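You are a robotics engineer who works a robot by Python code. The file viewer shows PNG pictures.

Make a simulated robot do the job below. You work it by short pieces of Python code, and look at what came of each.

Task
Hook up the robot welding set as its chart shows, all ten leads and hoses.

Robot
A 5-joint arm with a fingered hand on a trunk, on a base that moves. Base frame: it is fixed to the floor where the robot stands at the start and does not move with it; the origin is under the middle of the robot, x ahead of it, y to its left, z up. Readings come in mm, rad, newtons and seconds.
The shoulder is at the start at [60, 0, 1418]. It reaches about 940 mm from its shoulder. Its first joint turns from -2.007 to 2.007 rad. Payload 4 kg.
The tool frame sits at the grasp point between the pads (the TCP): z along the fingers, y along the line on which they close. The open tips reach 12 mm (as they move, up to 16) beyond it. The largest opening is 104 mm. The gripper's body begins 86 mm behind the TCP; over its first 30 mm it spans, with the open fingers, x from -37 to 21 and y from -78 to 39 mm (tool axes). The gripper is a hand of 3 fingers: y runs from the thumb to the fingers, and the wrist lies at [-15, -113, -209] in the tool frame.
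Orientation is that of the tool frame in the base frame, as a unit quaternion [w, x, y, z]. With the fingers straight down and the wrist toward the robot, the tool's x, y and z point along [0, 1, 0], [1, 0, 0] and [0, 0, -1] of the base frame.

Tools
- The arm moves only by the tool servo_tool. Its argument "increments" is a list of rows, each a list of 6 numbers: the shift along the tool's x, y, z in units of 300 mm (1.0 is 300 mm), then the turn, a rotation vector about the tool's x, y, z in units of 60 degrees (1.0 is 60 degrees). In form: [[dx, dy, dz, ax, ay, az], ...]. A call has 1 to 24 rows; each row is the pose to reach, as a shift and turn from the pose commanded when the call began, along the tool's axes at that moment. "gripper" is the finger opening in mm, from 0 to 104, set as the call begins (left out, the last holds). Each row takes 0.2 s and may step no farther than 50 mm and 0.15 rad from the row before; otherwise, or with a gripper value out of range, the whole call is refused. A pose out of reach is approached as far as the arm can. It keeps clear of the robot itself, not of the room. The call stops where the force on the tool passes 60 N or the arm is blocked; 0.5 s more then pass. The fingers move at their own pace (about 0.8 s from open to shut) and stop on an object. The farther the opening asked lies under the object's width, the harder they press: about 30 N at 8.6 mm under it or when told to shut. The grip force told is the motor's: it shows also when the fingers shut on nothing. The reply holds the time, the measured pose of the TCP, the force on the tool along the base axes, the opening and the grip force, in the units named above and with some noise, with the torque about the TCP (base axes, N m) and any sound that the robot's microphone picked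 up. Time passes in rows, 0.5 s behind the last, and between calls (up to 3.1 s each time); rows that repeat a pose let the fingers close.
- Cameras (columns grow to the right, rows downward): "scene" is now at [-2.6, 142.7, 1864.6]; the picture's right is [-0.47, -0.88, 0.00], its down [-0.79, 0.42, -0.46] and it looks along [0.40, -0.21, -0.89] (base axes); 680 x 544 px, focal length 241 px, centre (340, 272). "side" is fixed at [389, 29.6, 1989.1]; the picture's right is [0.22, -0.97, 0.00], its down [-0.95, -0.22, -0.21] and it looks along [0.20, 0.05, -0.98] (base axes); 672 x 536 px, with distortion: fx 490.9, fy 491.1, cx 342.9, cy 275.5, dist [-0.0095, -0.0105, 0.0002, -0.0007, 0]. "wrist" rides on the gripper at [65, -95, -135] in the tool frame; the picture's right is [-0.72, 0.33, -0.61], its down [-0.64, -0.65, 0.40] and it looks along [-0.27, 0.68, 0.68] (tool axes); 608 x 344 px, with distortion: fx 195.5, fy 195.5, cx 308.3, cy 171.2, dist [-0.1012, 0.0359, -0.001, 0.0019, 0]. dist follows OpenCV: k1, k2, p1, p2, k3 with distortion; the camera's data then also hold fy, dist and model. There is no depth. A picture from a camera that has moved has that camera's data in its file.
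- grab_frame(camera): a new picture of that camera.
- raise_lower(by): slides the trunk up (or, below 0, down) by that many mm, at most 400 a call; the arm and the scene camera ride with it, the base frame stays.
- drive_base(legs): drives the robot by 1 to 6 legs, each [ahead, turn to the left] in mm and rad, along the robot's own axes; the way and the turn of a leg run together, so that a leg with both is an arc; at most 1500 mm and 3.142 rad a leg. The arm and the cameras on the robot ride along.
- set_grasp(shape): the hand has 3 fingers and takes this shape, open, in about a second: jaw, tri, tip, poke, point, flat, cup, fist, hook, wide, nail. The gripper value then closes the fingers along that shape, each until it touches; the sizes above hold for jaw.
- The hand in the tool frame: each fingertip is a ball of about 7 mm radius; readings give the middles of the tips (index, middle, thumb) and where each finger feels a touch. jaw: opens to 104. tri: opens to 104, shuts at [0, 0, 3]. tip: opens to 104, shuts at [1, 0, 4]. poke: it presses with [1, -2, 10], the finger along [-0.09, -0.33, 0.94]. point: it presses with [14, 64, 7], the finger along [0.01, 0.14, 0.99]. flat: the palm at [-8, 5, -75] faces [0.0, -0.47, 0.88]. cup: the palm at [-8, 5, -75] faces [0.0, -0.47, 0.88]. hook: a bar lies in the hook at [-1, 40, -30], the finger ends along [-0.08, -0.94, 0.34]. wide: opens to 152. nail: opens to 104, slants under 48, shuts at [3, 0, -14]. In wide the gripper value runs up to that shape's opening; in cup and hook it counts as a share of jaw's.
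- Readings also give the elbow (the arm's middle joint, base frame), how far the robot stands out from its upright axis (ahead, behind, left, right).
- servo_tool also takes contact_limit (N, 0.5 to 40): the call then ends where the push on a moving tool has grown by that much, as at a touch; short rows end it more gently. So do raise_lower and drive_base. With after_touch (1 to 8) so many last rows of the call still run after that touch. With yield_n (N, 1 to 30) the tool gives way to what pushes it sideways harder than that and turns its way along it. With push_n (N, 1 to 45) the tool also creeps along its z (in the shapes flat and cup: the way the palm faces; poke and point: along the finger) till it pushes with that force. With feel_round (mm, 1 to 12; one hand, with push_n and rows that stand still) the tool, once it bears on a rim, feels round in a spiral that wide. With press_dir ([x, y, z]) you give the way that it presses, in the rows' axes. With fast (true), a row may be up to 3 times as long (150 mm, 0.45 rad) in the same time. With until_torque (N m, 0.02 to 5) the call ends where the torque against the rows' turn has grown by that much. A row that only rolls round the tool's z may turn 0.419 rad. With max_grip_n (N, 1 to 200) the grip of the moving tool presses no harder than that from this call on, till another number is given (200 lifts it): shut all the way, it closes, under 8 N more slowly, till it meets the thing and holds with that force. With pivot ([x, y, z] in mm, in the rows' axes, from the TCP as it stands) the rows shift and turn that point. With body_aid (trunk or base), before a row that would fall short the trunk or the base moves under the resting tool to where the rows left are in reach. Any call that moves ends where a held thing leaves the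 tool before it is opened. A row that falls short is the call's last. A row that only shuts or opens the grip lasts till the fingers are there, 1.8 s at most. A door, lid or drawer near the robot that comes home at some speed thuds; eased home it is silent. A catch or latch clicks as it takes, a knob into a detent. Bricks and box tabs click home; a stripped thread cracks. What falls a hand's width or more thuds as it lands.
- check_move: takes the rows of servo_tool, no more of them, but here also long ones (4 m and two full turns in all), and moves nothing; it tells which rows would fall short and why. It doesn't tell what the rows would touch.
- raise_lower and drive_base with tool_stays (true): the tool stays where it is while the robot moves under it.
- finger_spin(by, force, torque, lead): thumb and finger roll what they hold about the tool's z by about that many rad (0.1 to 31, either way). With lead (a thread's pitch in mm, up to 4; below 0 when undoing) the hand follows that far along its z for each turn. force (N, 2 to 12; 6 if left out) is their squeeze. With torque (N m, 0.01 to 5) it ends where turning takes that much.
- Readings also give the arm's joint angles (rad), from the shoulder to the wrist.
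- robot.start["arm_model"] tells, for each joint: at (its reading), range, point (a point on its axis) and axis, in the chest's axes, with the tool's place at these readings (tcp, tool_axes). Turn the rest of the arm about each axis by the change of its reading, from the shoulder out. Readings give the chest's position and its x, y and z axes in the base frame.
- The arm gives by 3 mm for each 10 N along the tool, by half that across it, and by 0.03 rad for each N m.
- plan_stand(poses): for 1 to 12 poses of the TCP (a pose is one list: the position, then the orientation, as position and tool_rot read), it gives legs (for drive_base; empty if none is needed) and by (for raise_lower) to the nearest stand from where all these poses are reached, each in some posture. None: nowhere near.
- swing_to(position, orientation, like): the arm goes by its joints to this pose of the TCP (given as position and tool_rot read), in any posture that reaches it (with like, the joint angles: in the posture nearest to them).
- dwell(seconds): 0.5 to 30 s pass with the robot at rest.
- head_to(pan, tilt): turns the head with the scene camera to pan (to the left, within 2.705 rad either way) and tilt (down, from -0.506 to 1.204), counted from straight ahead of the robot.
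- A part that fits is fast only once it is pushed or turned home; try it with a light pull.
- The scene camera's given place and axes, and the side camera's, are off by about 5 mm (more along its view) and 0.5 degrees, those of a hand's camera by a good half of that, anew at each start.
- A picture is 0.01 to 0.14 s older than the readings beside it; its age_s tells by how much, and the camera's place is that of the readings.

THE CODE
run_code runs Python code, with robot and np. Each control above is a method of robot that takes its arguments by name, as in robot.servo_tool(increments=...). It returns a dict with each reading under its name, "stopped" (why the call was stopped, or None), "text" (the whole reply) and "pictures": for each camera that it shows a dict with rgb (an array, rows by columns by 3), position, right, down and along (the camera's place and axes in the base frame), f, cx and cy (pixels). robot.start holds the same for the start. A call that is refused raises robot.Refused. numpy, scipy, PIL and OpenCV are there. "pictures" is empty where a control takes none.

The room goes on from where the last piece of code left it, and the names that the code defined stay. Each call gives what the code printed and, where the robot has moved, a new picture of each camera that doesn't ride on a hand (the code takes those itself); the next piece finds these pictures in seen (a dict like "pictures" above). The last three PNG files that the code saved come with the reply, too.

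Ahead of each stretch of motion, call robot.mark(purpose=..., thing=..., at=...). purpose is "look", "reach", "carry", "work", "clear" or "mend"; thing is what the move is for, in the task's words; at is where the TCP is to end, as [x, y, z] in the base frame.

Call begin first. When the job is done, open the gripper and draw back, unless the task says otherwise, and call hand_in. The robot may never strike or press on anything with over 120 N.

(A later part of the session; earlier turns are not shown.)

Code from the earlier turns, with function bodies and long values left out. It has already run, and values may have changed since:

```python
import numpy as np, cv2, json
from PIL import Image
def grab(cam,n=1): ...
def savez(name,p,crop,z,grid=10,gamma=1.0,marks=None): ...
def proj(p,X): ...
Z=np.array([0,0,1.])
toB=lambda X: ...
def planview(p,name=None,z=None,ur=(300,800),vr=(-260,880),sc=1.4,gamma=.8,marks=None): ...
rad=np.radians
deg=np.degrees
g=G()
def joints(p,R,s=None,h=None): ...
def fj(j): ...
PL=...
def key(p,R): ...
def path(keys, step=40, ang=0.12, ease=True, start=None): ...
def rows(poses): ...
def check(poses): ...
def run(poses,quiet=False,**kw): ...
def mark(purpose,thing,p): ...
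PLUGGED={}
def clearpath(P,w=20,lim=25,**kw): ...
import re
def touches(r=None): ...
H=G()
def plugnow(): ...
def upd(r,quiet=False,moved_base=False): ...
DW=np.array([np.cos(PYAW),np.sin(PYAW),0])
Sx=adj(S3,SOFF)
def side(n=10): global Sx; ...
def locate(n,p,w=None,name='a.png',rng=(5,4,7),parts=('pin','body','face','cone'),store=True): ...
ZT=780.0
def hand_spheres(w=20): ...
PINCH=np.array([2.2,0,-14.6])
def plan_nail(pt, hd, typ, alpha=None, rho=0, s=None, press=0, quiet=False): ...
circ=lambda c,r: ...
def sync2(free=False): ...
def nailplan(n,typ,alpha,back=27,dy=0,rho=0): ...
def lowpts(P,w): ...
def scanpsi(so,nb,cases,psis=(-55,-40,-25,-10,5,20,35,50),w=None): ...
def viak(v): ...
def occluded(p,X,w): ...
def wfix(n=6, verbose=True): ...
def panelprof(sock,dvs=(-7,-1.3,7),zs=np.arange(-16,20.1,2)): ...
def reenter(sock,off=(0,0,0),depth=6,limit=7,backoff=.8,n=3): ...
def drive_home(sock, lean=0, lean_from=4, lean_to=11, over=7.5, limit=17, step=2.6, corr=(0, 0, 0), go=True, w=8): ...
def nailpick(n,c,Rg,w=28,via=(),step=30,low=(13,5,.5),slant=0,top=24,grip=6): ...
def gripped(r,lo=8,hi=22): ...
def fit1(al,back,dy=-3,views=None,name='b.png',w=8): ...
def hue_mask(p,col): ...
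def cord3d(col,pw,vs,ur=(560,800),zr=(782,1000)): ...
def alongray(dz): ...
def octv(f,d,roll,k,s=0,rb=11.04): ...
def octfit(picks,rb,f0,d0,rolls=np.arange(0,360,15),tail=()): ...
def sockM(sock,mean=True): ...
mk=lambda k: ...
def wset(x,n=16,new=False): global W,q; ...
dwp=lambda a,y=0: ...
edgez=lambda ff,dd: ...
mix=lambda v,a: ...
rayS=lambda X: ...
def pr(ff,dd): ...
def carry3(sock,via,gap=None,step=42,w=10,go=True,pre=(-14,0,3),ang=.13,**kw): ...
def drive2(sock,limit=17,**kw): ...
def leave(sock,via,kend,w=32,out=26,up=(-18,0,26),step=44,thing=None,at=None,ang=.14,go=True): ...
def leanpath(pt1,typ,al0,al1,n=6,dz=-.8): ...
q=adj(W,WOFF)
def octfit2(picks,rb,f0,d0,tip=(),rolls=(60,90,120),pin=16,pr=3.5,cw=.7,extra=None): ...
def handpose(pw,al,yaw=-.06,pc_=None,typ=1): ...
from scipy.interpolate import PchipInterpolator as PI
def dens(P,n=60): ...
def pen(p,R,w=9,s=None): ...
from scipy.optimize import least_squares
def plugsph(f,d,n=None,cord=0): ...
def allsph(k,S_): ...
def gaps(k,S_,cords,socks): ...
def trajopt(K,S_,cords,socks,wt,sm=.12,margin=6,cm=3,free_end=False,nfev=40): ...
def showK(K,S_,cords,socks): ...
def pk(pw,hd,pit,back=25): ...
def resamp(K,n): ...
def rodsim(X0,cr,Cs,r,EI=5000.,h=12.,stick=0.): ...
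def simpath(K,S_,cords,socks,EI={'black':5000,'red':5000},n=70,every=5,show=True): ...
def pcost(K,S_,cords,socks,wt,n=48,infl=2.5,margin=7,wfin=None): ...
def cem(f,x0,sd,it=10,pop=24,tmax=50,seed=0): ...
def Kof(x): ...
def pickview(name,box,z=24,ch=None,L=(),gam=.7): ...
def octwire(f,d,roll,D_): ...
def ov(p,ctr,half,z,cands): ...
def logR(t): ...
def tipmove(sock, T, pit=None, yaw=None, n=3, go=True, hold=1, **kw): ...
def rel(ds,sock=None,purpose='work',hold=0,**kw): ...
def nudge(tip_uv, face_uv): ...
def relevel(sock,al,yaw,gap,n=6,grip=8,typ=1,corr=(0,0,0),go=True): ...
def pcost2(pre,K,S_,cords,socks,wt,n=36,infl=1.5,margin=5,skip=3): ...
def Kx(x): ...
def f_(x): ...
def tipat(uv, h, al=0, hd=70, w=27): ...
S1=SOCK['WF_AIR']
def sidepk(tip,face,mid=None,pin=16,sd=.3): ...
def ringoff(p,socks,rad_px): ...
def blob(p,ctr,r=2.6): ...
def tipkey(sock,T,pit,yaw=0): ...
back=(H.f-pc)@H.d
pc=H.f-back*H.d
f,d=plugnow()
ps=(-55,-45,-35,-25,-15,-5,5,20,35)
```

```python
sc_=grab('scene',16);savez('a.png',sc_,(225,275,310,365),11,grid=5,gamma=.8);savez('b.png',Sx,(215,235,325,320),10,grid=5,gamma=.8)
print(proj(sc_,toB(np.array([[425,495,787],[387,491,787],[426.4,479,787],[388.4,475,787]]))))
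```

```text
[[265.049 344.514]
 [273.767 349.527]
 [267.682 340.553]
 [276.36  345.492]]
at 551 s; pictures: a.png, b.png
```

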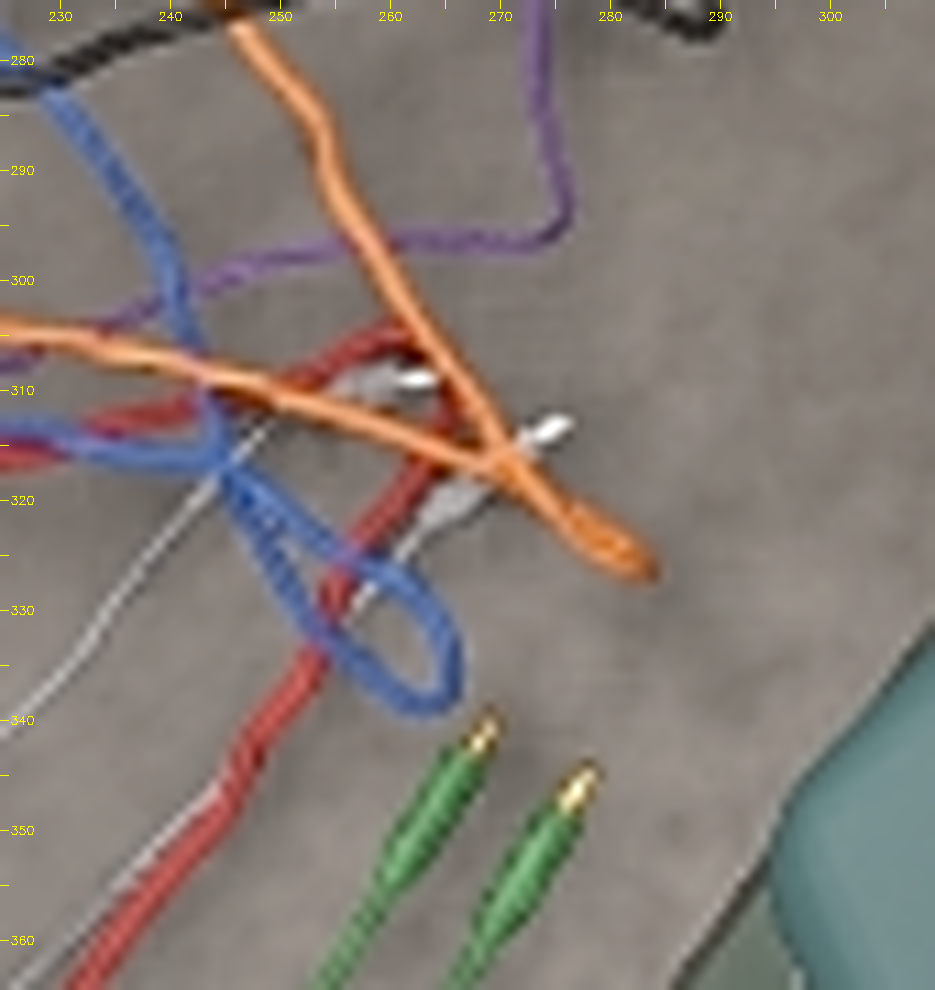

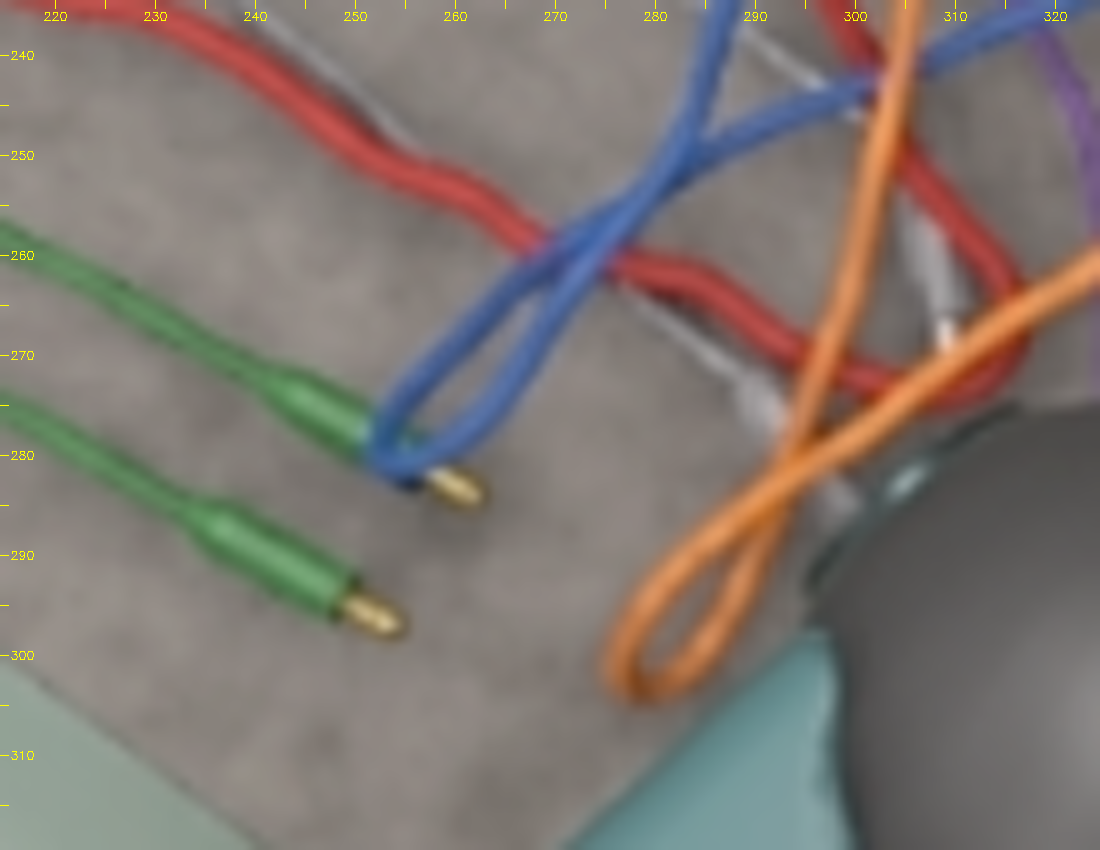

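```python
def tri(ps,pc_,oc=(1.3,-.3),X0=(450,450,800)):
    o=least_squares(lambda X:np.r_[proj(Sx,toB(X)).ravel()-ps,(proj(sc_,toB(X)).ravel()+oc-pc_)*1.5],np.array(X0,float));return o.x.round().astype(int).tolist(),o.fun.round(1).tolist()
print('green1 tip',tri((262.8,284),(269.3,340.0)),'green2 tip',tri((254.5,297.3),(278.2,344.5)))
print('blue apex',tri((252.8,280.3),(263.7,338.6)),'blue x',tri((283,251),(244.5,316.5)),'orange apex',tri((278,303.7),(283,326.3)),'orange x',tri((293.8,280),(270.5,317)))
print('red apex',tri((316,268),(265.5,309)),'grey pins',tri((309,268.5),(263,309)),tri((303,287),(275.8,313)))
f,d=locate('green2',Sx,name='a.png')
c,Rg=nailplan('green2',-1,-3,back=27);kg=key(c,Rg);print(deg(kg[3:]))
for pt,al in(((385,420),-3),((388,340),3),((398,260),22),((415,190),48),((420,160),52)):plan_nail(np.array(pt,float),rad(-75),-1,al)
```

```text
green1 tip ([428, 478, 785], [0.1, 0.5, -0.4, 0.1]) green2 tip ([388, 473, 790], [0.1, 0.6, -0.6, 0.1])
blue apex ([417, 484, 864], [-0.1, -0.3, 0.3, -0.0]) blue x ([512, 464, 887], [-0.2, -0.6, 0.6, -0.1]) orange apex ([409, 413, 809], [0.0, 0.2, -0.2, 0.0]) orange x ([476, 414, 804], [0.5, 2.0, -2.0, 0.3])
red apex ([540, 397, 747], [0.6, 2.5, -2.5, 0.3]) grey pins ([524, 404, 794], [0.3, 1.3, -1.3, 0.2]) ([478, 389, 785], [0.4, 1.8, -1.8, 0.2])
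face [387.3 491.1 787. ] heading -84.1 pitch -0.1 rb 7.4 n [54] rms 0.59 sd [0.4 0.4 0.2 0.8 0.5 0.2]
alpha -3.0 turn 20.2 D347 r232 radial30 j1 59 j2 1.21 j4 2.32 j6 -1.04 roll5 pitch53 TCP [385.1 516.7 773.8]
[52.897  4.976]
alpha -3.0 turn -5.0 D320 r189 radial14 j1 43 j2 1.26 j4 2.40 j6 -1.18 roll5 pitch53 TCP [385.2 418.6 773.8]
alpha 3.0 turn -11.5 D314 r181 radial-0 j1 28 j2 1.27 j4 2.43 j6 -1.20 roll-5 pitch53 TCP [388.2 337.  774. ]
alpha 22.0 turn -1.0 D322 r184 radial-12 j1 16 j2 1.29 j4 2.40 j6 -1.29 roll-34 pitch48 TCP [399.8 252.7 776.4]
alpha 48.0 turn 8.9 D355 r174 radial-21 j1 8 j2 1.44 j4 2.29 j6 -1.60 roll-62 pitch32 TCP [420.  178.7 780.2]
alpha 52.0 turn 6.7 D368 r184 radial-25 j1 4 j2 1.46 j4 2.25 j6 -1.62 roll-65 pitch29 TCP [424.8 148.1 780.8]
at 551 s; pictures: a.png
```

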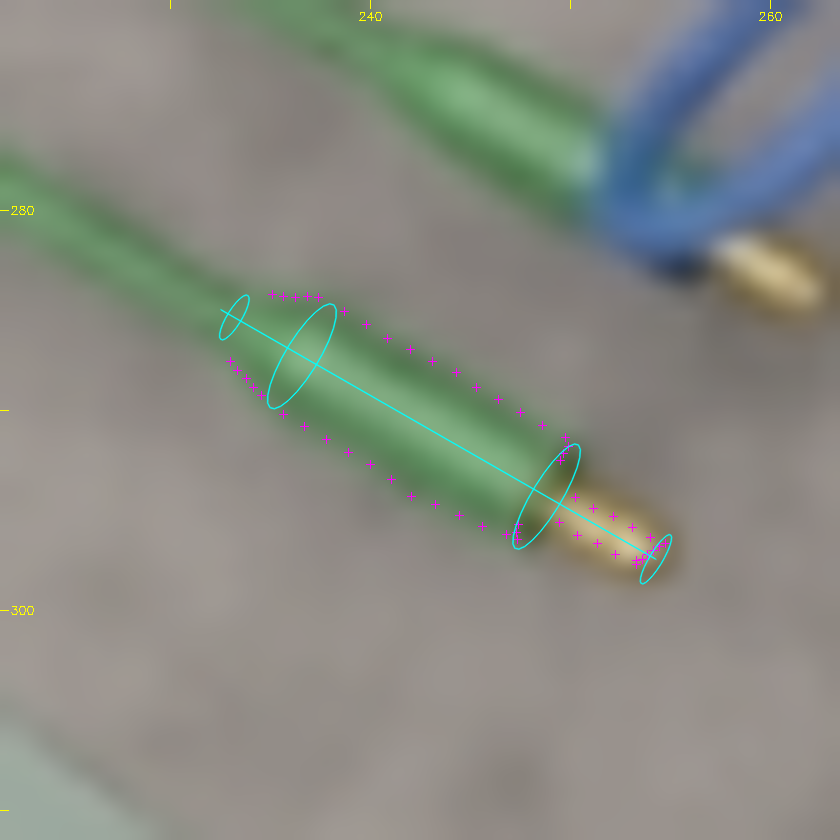

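```python
print([(j['range']) for j in robot.start['arm_model']['joints']] if 'joints' in robot.start['arm_model'] else robot.start['arm_model'].keys())
def letgo(sock,w=26,out=26,back=(-30,0,14)):
    PLUGGED[sock]=H.n;kc=key(g.cp,g.cR);k0=kc.copy();df=g.p-g.cp;k0[:3]=g.cp+df*[1,.5,.5]-DW*.8;zt=g.cR[:,2]
    P=[mk(k0)]*2+path([k0+np.r_[-zt*out,0,0],k0+np.r_[-zt*(out+8)+np.array(back),0,0]],step=22,start=k0)
    print(clearpath(P[3:],w,12))
    mark('clear',H.n.rstrip('12')+' lead',P[-1][0]);run([mk((kc+k0)/2),mk(k0)],quiet=True);return run(P[1:],gripper=w)
r=letgo('WF_AIR')
mark('reach','green lead',c);r=robot.raise_lower(by=110);upd(r);sync2(True);print(g.s)
c,Rg=nailplan('green2',-1,-3,back=27);kg=key(c,Rg);kc=key(g.cp,g.cR)
P=path([np.r_[590,280,975,kc[3:]*.6+kg[3:]*.4],np.r_[440,470,945,kc[3:]*.1+kg[3:]*.9],kg+np.r_[-4,10,115,0,0],kg+np.r_[-4,4,60,0,0]],step=42,ang=.14)
J=[joints(*x) for x in P];print(len(P),clearpath(P,26,20),min(j['D'] for j in J),max(j['j1'] for j in J),check(P)[:200])
CDb={'blue':(dens([(620,425,850),(512,464,887),(450,476,880),(417,484,864),(450,490,850),(512,470,880)],30),3.2)}
print([int(gaps(key(*x),hand_spheres(26),CDb,[])['blue'].min()) for x in P+[(c,Rg)]])
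```

```text
dict_keys(['at', 'range', 'point', 'axis', 'slides', 'tcp', 'tool_axes'])
{}
t 551.7 p [748.3 204.2 824.2] F [-3.6 -0.5 -1.5] open 6.3 grip 29.8 stop None ['stops so far: 1'] touch [[4.9, 6.3, -8.6], None, [0.3, -6.5, -11.1]]
t 554.6 p [701.3 188.  861.9] F [-0.1  0.2 -0.2] open 26.8 grip 0.1 stop None ['stops so far: 1'] touch [None, None, None]
   off [ 3.3 -1.   0.1] [ 0.07  0.05 -0.2 ]
t 556.5 p [700.  189.1 972.4] F [-0.9  0.3  0.1] open 26.8 grip 0.0 stop None ['stops so far: 1'] touch [None, None, None]
[  94.263  327.277 1349.694]
alpha -3.0 turn 20.2 D435 r232 radial30 j1 59 j2 1.54 j4 2.01 j6 -1.06 roll5 pitch53 TCP [385.1 516.7 773.8]
21 {} 324.14552048130787 1.0548757766303787 would fall short: row 18, 19, 20 (row 18: the arm would meet the robot's body; short by 21.0 mm and 0.087 rad; another posture of the arm reaches the last pose; with body_aid the robot looks for a pla
[254, 238, 223, 208, 194, 180, 167, 154, 141, 130, 117, 104, 89, 77, 68, 64, 62, 63, 49, 31, 24, 6]
at 556 s; pictures: scene, side
```

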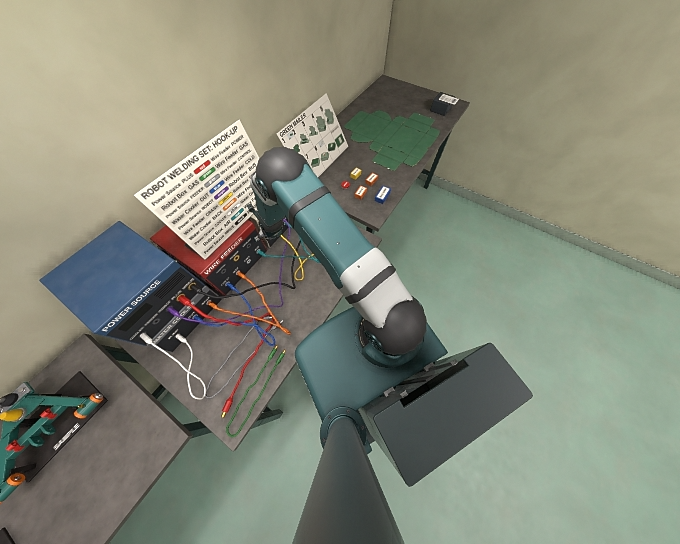

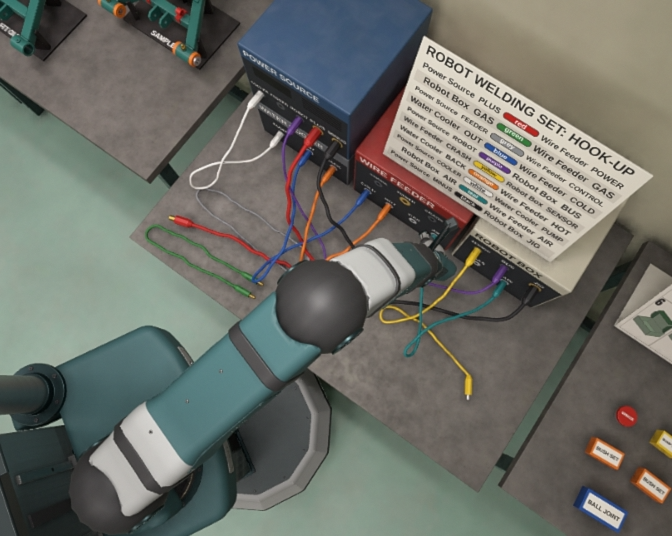

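```python
print(check(P));print(robot.start['arm_model']['range'])
def okp(p,R):return robot.check_move(increments=rows([(p,R)]))['text'].startswith('every')
for i in range(14,21):print(i+1,P[i][0].round(),fj(joints(*P[i])),joints(*P[i])['elb'].round(),okp(*P[i]))
for pt in((385,517),(368,490),(358,430),(360,390),(385,300)):
    c_,R_=plan_nail(np.array(pt,float),rad(-70),-1,-3,quiet=True);print(pt,[(h,int(joints(c_+Z*h,R_)['D']),okp(c_+Z*h,R_)) for h in(0,20,40,60,80,100)])
```

```text
would fall short: row 18, 19, 20 (row 18: the arm would meet the robot's body; short by 21.0 mm and 0.087 rad; another posture of the arm reaches the last pose; with body_aid the robot looks for a place from which the rows are in reach)
fingertips at the last pose, as now bent (base frame): [[570.0, 339.0, 847.0], [547.0, 325.0, 880.0], [528.0, 336.0, 849.0]]
[[-1.95477, 1.95477], [-0.31416, 2.70526], [0.0, 0.0], [0.03491, 2.56563], [0.0, 0.0], [-2.00713, 2.00713], [-3.00197, 3.00197]]
15 [452. 456. 949.] D329 r267 radial16 j1 45 j2 0.96 j4 2.38 j6 -0.82 roll17 pitch54 [ 383.  411. 1513.] False
16 [434. 476. 942.] D325 r257 radial20 j1 49 j2 0.99 j4 2.39 j6 -0.87 roll13 pitch54 [ 381.  433. 1504.] False
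17 [413. 497. 931.] D324 r246 radial25 j1 53 j2 1.04 j4 2.39 j6 -0.93 roll10 pitch54 [ 378.  458. 1490.] False
18 [392. 517. 912.] D330 r238 radial29 j1 58 j2 1.11 j4 2.37 j6 -0.99 roll6 pitch53 [ 374.  485. 1467.] False
19 [381. 527. 877.] D353 r234 radial32 j1 60 j2 1.23 j4 2.30 j6 -1.04 roll5 pitch53 [ 377.  503. 1428.] False
20 [381. 524. 847.] D375 r232 radial31 j1 60 j2 1.33 j4 2.22 j6 -1.06 roll5 pitch53 [ 384.  504. 1396.] False
21 [381. 521. 834.] D385 r230 radial31 j1 60 j2 1.37 j4 2.19 j6 -1.07 roll5 pitch53 [ 386.  503. 1381.] False
(385, 517) [(0, 434, False), (20, 417, False), (40, 401, False), (60, 385, False), (80, 369, False), (100, 353, False)]
(368, 490) [(0, 419, False), (20, 402, False), (40, 385, False), (60, 368, False), (80, 352, False), (100, 335, False)]
(358, 430) [(0, 404, False), (20, 385, False), (40, 367, False), (60, 350, False), (80, 332, False), (100, 315, False)]
(360, 390) [(0, 399, False), (20, 381, False), (40, 363, False), (60, 345, False), (80, 327, False), (100, 310, False)]
(385, 300) [(0, 407, True), (20, 389, True), (40, 372, True), (60, 354, True), (80, 337, True), (100, 320, True)]
at 556 s; pictures: scene, side
```

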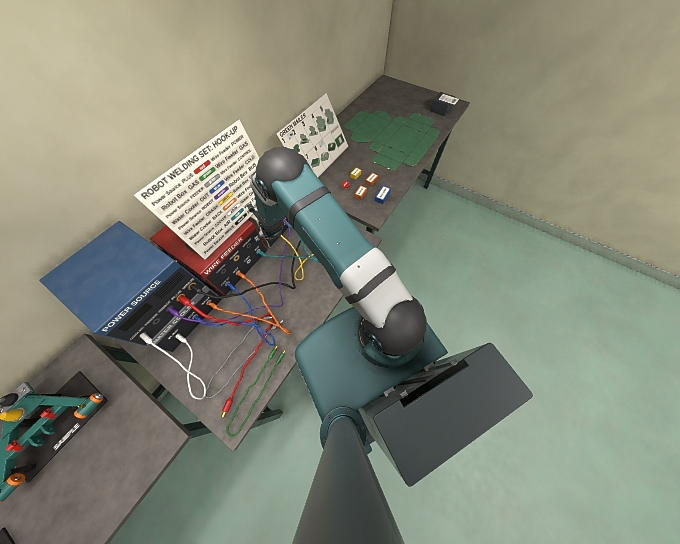

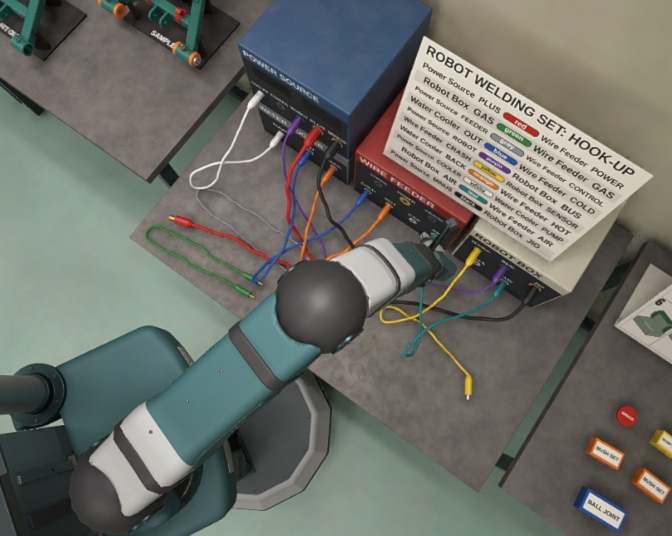

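```python
def probe(keys,n=24):
    K=resamp([key(g.cp,g.cR)]+list(keys),n+1)[1:];Pp=[mk(k) for k in K];t=robot.check_move(increments=rows(Pp))['text'].split('\n')[0]
    m=re.search(r'row ([\d, ]+) \(',t);bad=[int(x)-1 for x in m.group(1).split(',')] if m else []
    return 'ok' if not bad else ([(Pp[i][0].round().astype(int).tolist(),int(deg(joints(*Pp[i])['j1'])),round(joints(*Pp[i])['j2'],2)) for i in(bad[0],bad[-1])],t[t.find('('):][:70])
kk=lambda u,v,z:np.r_[u,v,z,kg[3:]]
print(probe([kk(500,300,900),kk(385,330,800),kk(360,420,780),kk(385,517,774)]))
print(probe([kk(500,300,900),kk(385,330,800),kk(360,420,800),kk(385,517,800),kk(385,517,950)]))
print(probe([kk(500,300,900),kk(385,330,800),kk(385,517,790),kk(385,650,790)]))
print(probe([kk(500,400,930),kk(450,517,910),kk(450,700,910)]))
print(probe([kk(500,400,930),kk(420,517,900),kk(390,524,860),kk(385,517,780)]))
```

```text
ok
([([385, 517, 898], 58, np.float64(1.16)), ([385, 517, 950], 58, np.float64(0.98))], "(row 23: the arm would meet the robot's body; short by 27.0 mm and 0.0")
ok
ok
ok
at 556 s; pictures: scene, side
```

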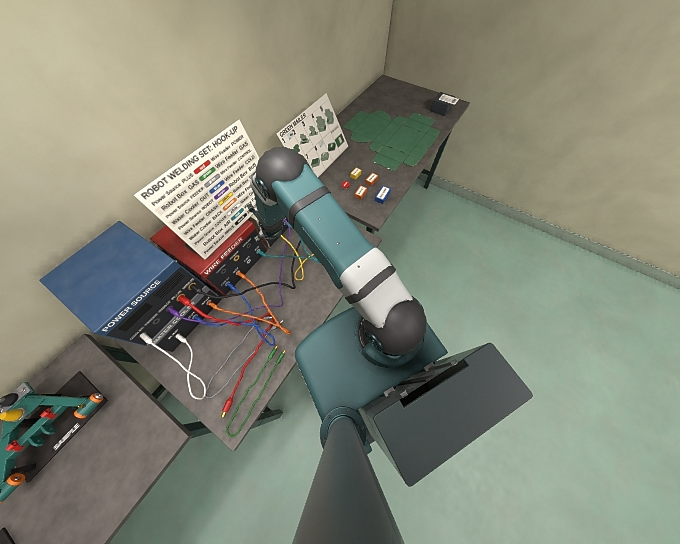

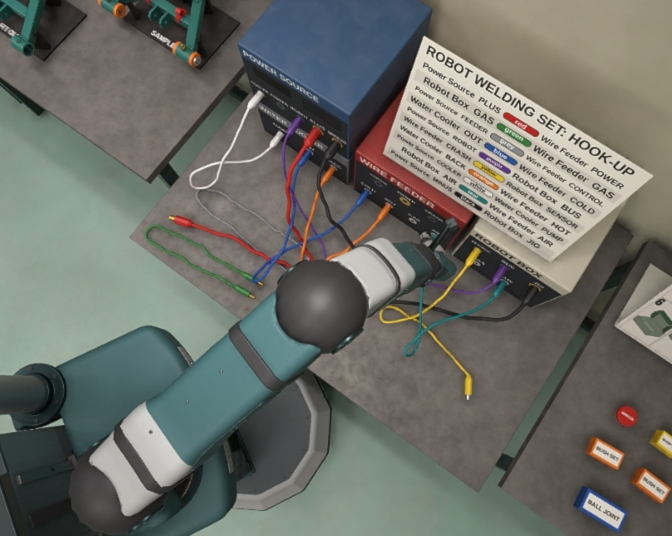

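```python
P=path([np.r_[600,275,962,kc[3:]*.6+kg[3:]*.4],np.r_[505,395,928,kc[3:]*.25+kg[3:]*.75],kk(425,508,900),kk(386,527,860),kg+np.r_[-4,4,50,0,0]],step=42,ang=.14)
ck=check(P);gb=[int(gaps(key(*x),hand_spheres(26),CDb,[])['blue'].min()) for x in P];print(len(P),ck[:100],gb)
if ck.startswith('every') and min(gb)>8:
    r=run(P,gripper=25);wfix();f,d=locate('green2',q,w=25,name='a.png')
    planview(q,'b.png',z=ZT+7,ur=(330,480),vr=(440,590),sc=5)
```

```text
21 every row is in reach
fingertips at the last pose, as now bent (base frame): [[570.0, 339.0, 837.0], [254, 237, 221, 205, 189, 174, 158, 142, 126, 111, 96, 81, 63, 48, 37, 32, 37, 42, 40, 28, 24]
t 561.1 p [382.2 521.  823.9] F [ 0.3 -0.4  0.8] open 25.6 grip 0.1 stop None ['stops so far: 1'] touch [None, None, None]
   off [1.1 0.3 0.1] [ 0.03 -0.16 -0.1 ]
camfix: no landmarks
face [387.4 493.7 787. ] heading -85.3 pitch -0.0 rb 7.6 n [28] rms 0.45 sd [0.6 0.5 0.2 1.2 0.5 0.1]
at 561 s; pictures: scene, side, a.png, b.png
```

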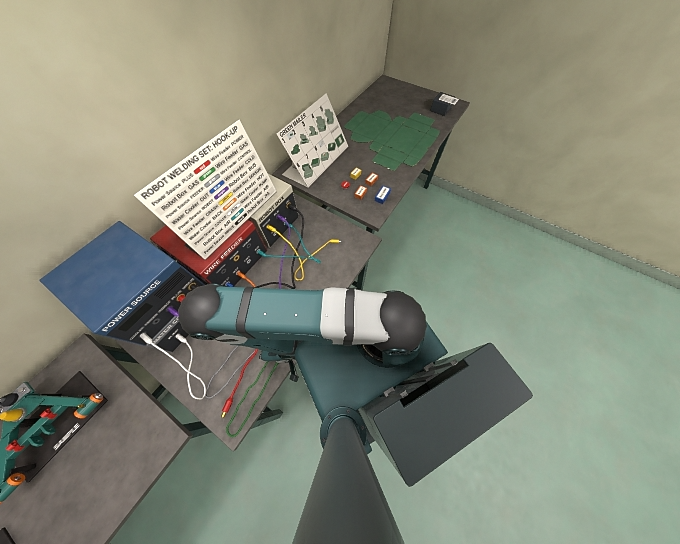

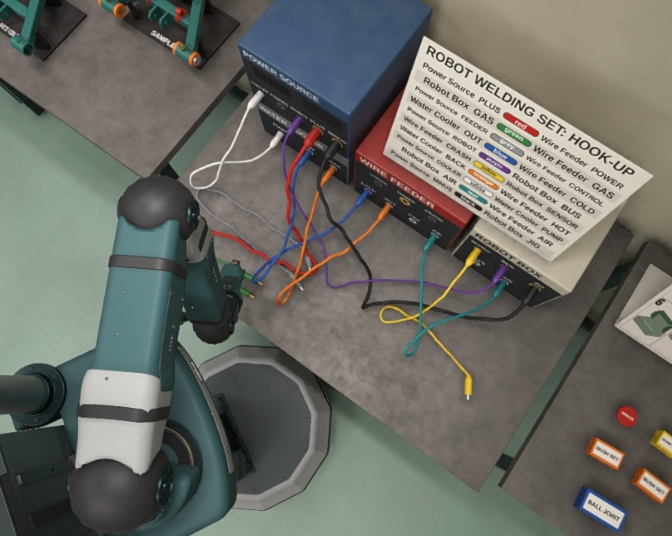

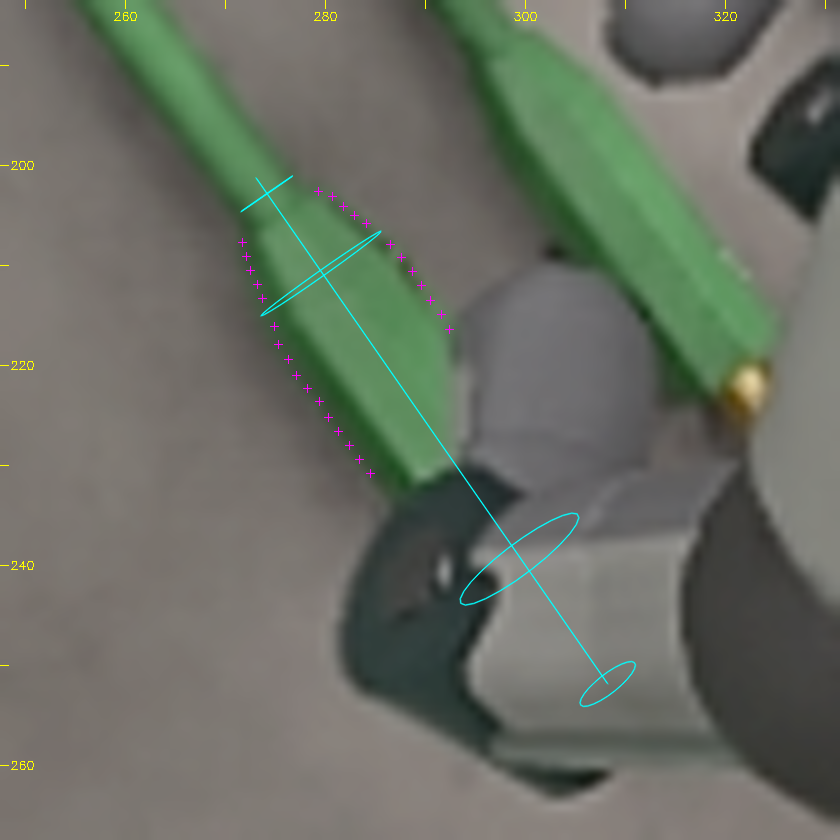

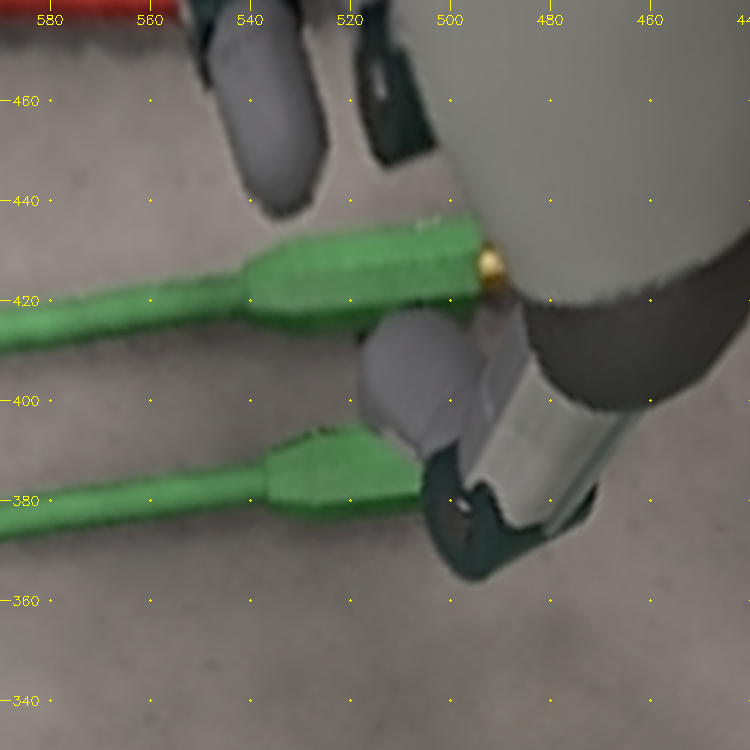

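```python
PL['green2']=(387.7,491.6,-84.6);sync2(True)
c,Rg=nailplan('green2',-1,-3,back=28,dy=-2.8)
r=nailpick('green2',c,Rg,w=25,step=20,top=20,grip=7.5,slant=0)
if r:print(gripped(r,5,22),r['fingertips'])
wfix();savez('a.png',q,(235,145,355,245),8,grid=10,gamma=.8)
```

```text
alpha -3.0 turn 20.9 D435 r233 radial30 j1 59 j2 1.54 j4 2.01 j6 -1.06 roll5 pitch53 TCP [385.7 518.2 773.8]
t 562.4 p [382.5 515.2 774. ] F [-0.6  0.8  0.7] open 25.6 grip 0.1 stop None ['stops so far: 1'] touch [None, None, None]
  at table F [-0.6  0.8  0.7] z 774.0 plan 773.8 [None, None, None]
t 563.2 p [383.6 514.9 773. ] F [ 0.6 -0.9  1.7] open 26.0 grip 0.1 stop None ['mean force: [0.02, -0.05, 0.96]', 'stops so far: 1'] touch [[6.2, 16.5, -7.7], None, None]
  pressed F [ 0. -0.  1.] z 773.0 [array([ 6.2, 16.5, -7.7]), None, None]
t 565.0 p [382.6 515.7 772.5] F [-0.2  2.1  4.2] open 11.3 grip 7.3 stop None ['mean force: [-0.07, -0.47, 2.15]', 'stops so far: 1'] touch [[4.9, 8.3, -11.6], None, [2.1, -9.6, -15.5]]
True [[3.3, 11.8, -13.9], [-9.3, -2.6, -55.7], [2.9, -13.7, -16.1]]
camfix: no landmarks
at 565 s; pictures: scene, side, a.png
```

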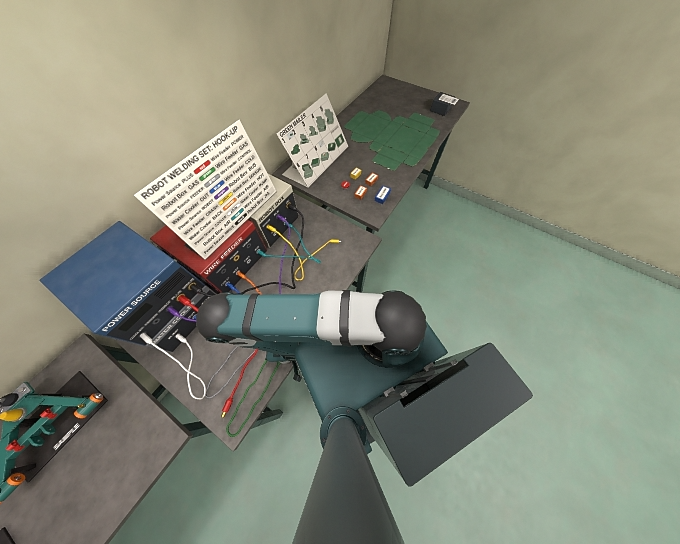

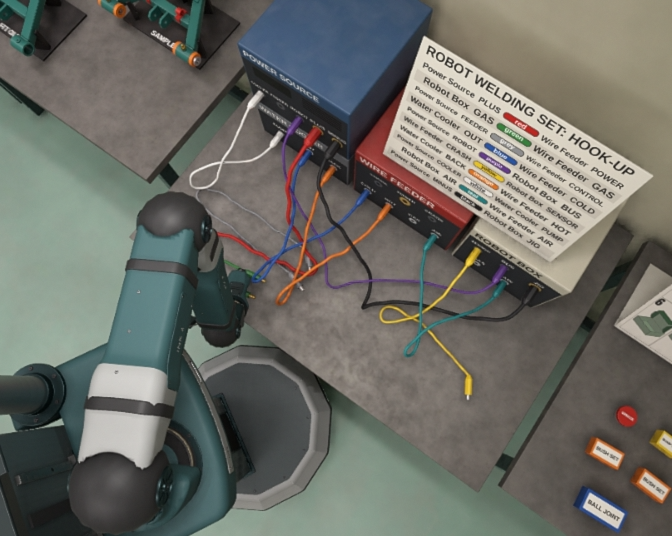

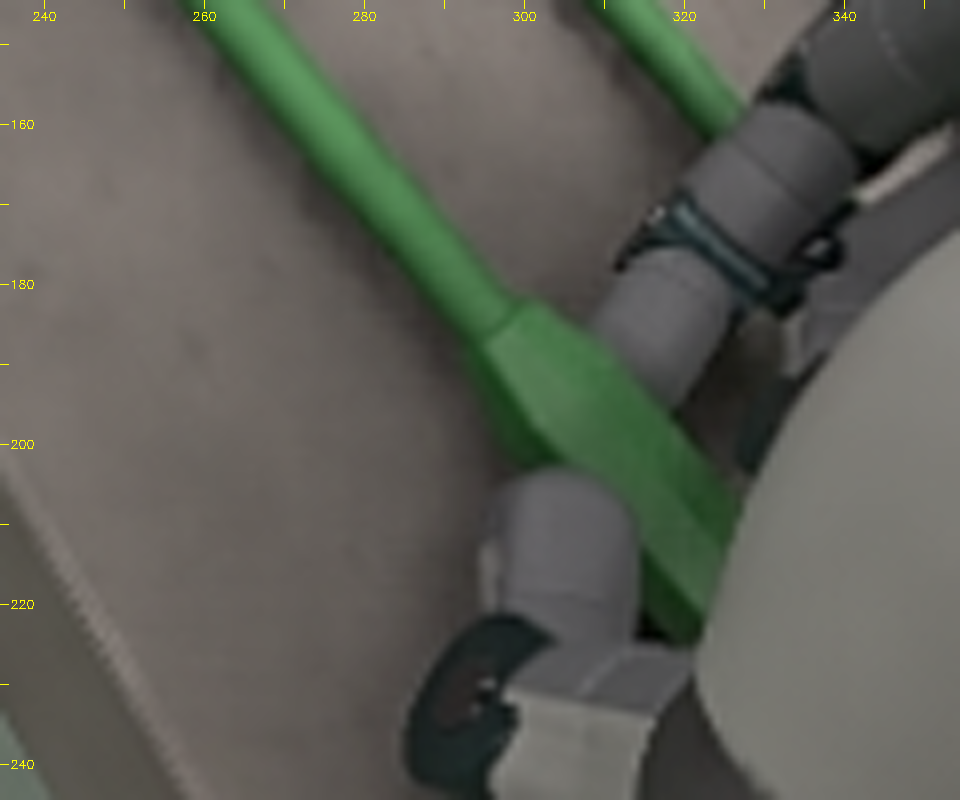

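```python
def slidepath(pts,typ,n,hd0,dz=0.,ease=True):
    # pts: (u,v,alpha) of the pinch on the table
    A=np.array(pts,float);t=np.r_[0,np.cumsum(np.hypot(np.linalg.norm(np.diff(A[:,:2],axis=0),axis=1),np.diff(A[:,2])*2.5))];f=PI(t,A);w=np.ones(n);w[0]=.45;w[1]=.8;w[-1]=.4;w[-2]=.75
    P=[];hd=rad(hd0);hs=[]
    for a in f(np.cumsum(w)/w.sum()*t[-1]):
        c_,R_=plan_nail(a[:2],hd,typ,a[2],0,quiet=True);x=R_[:,0]*typ;hd=np.arctan2(x[1],x[0]);hs.append(int(deg(hd)));P.append((c_+Z*dz,R_))
    print('headings',hs);return P
pw=g.cp+g.cR@PINCH
P=slidepath([(pw[0],pw[1],-3),(367,490,-3),(358,435,-3),(360,385,0),(380,300,10)],-1,12,-64,dz=.5)
CDb['orange']=(dens([(560,395,815),(476,414,806),(440,408,812),(409,413,809),(440,426,798),(476,414,800)],30),3.2)
print(check(P)[:22],[[int(gaps(key(*x),hand_spheres(10),CDb,[])[n].min()) for x in P] for n in CDb],lowpts(P,10))
mark('carry','green lead',P[-1][0]);r=run(P);print(r['fingertips'])
wfix();side();savez('a.png',q,(215,120,375,260),6,grid=10,gamma=.8);planview(Sx,'b.png',ur=(310,640),vr=(0,850),sc=1.7)
```

```text
headings [-64, -66, -69, -72, -76, -79, -81, -83, -84, -84, -84, -84]
every row is in reach
 [[5, 5, 15, 25, 41, 59, 77, 96, 113, 130, 142, 148], [75, 63, 44, 25, 12, 3, 9, 28, 46, 64, 76, 82]] [1, 1, 1, 1, 1, 1, 1, 1, 1, 1, 2, 2]
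t 567.9 p [378.9 294.1 775.9] F [ 0.7 -0.4 -1.3] open 9.1 grip 7.6 stop None ['stops so far: 1'] touch [[1.5, 6.8, -13.5], None, [1.5, -7.9, -15.1]]
   off [-1.5 -1.2  0.5] [-0.26  0.08  0.11]
[[3.0, 10.5, -13.6], [-8.9, -1.9, -59.1], [2.3, -13.6, -16.4]]
camfix: no landmarks
at 568 s; pictures: scene, side, a.png, b.png
```

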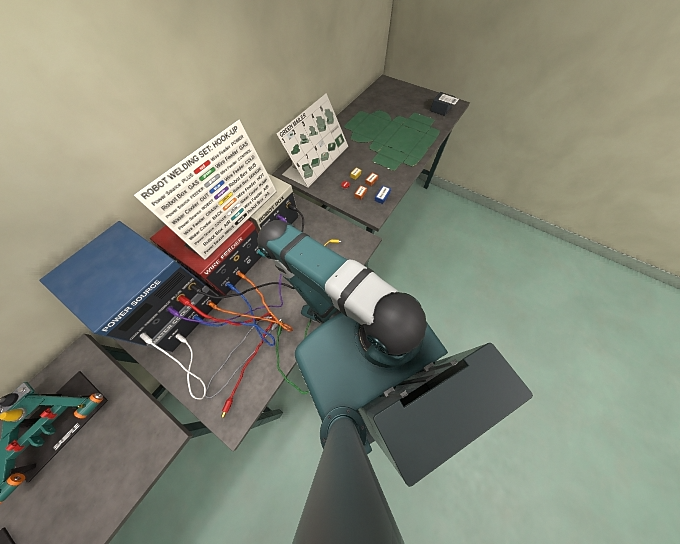

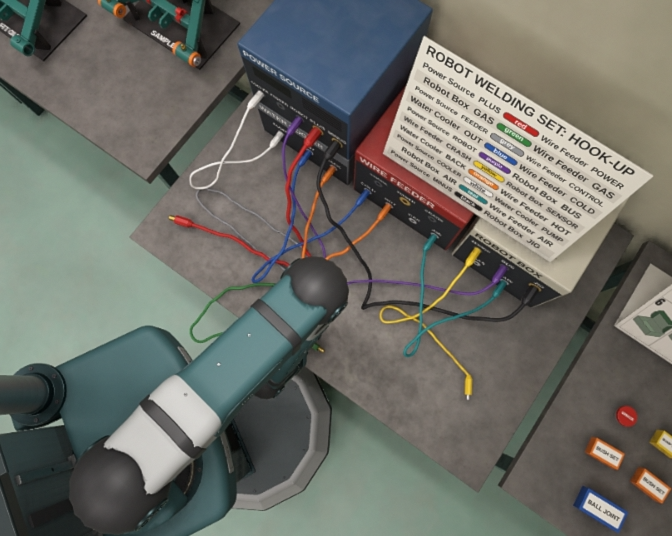

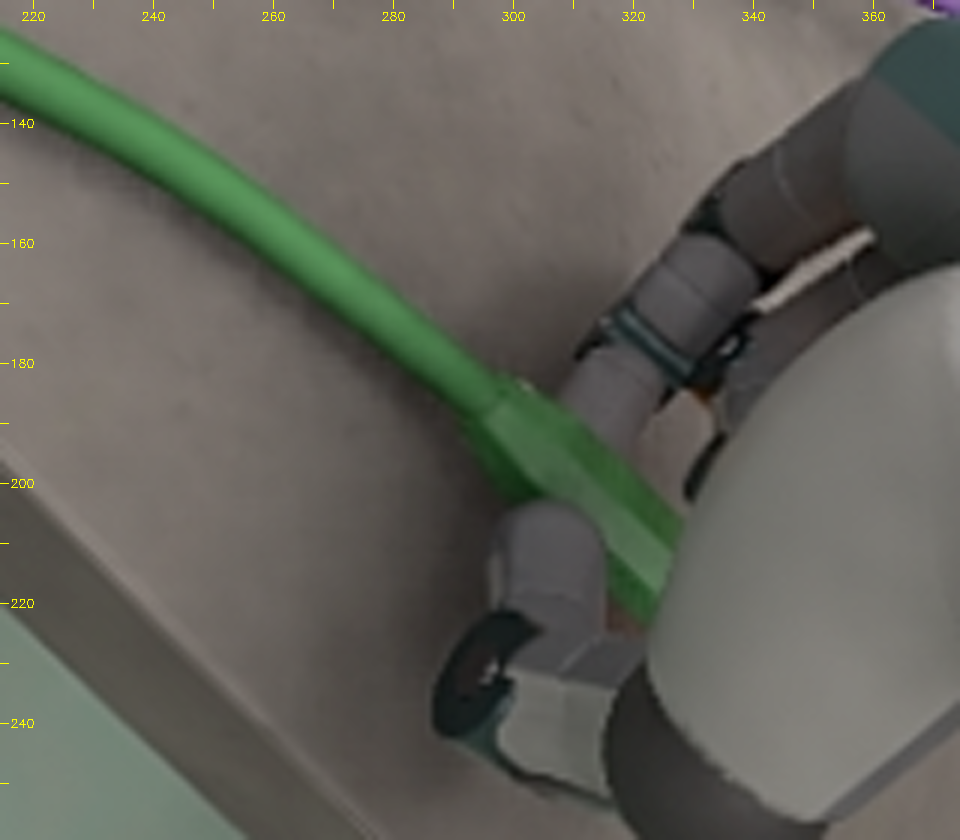

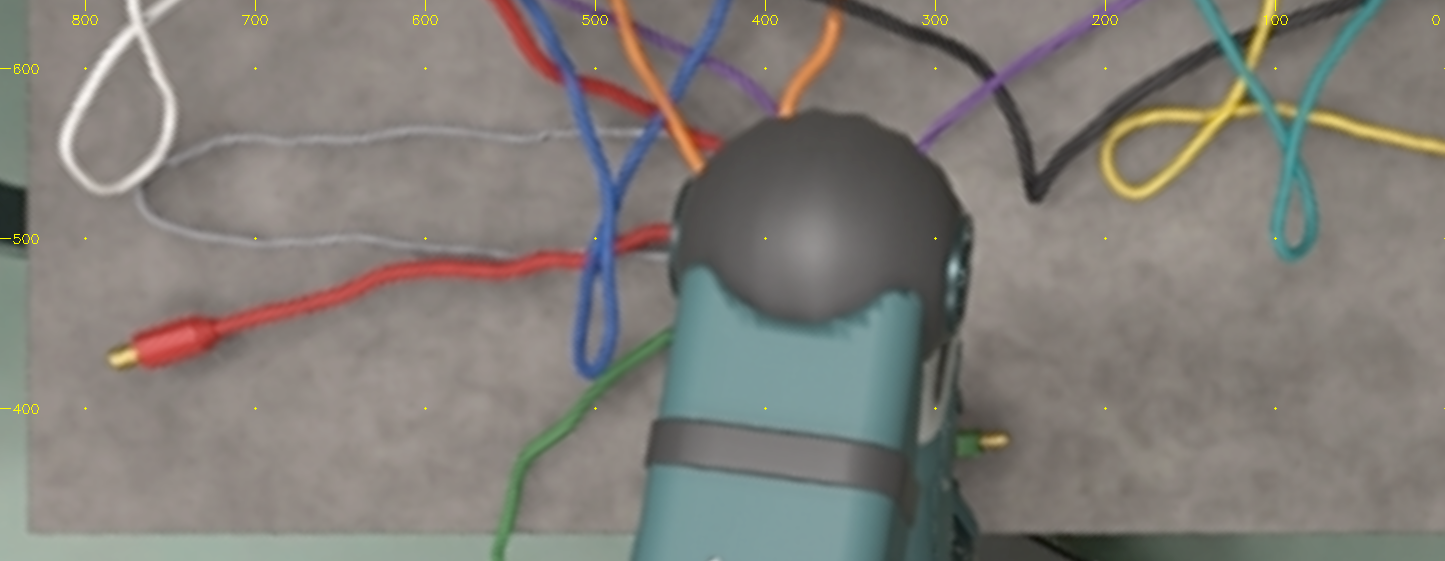

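```python
sc_=grab('scene',16);savez('a.png',sc_,(225,280,335,405),8,grid=10,gamma=.8)
Image.fromarray(cv2.resize(q['rgb'],None,fx=2,fy=2,interpolation=cv2.INTER_CUBIC)).save('b.png')
savez('c.png',Sx,(170,240,340,400),6,grid=10,gamma=.8)
```

```text
at 568 s; pictures: a.png, b.png, c.png
```

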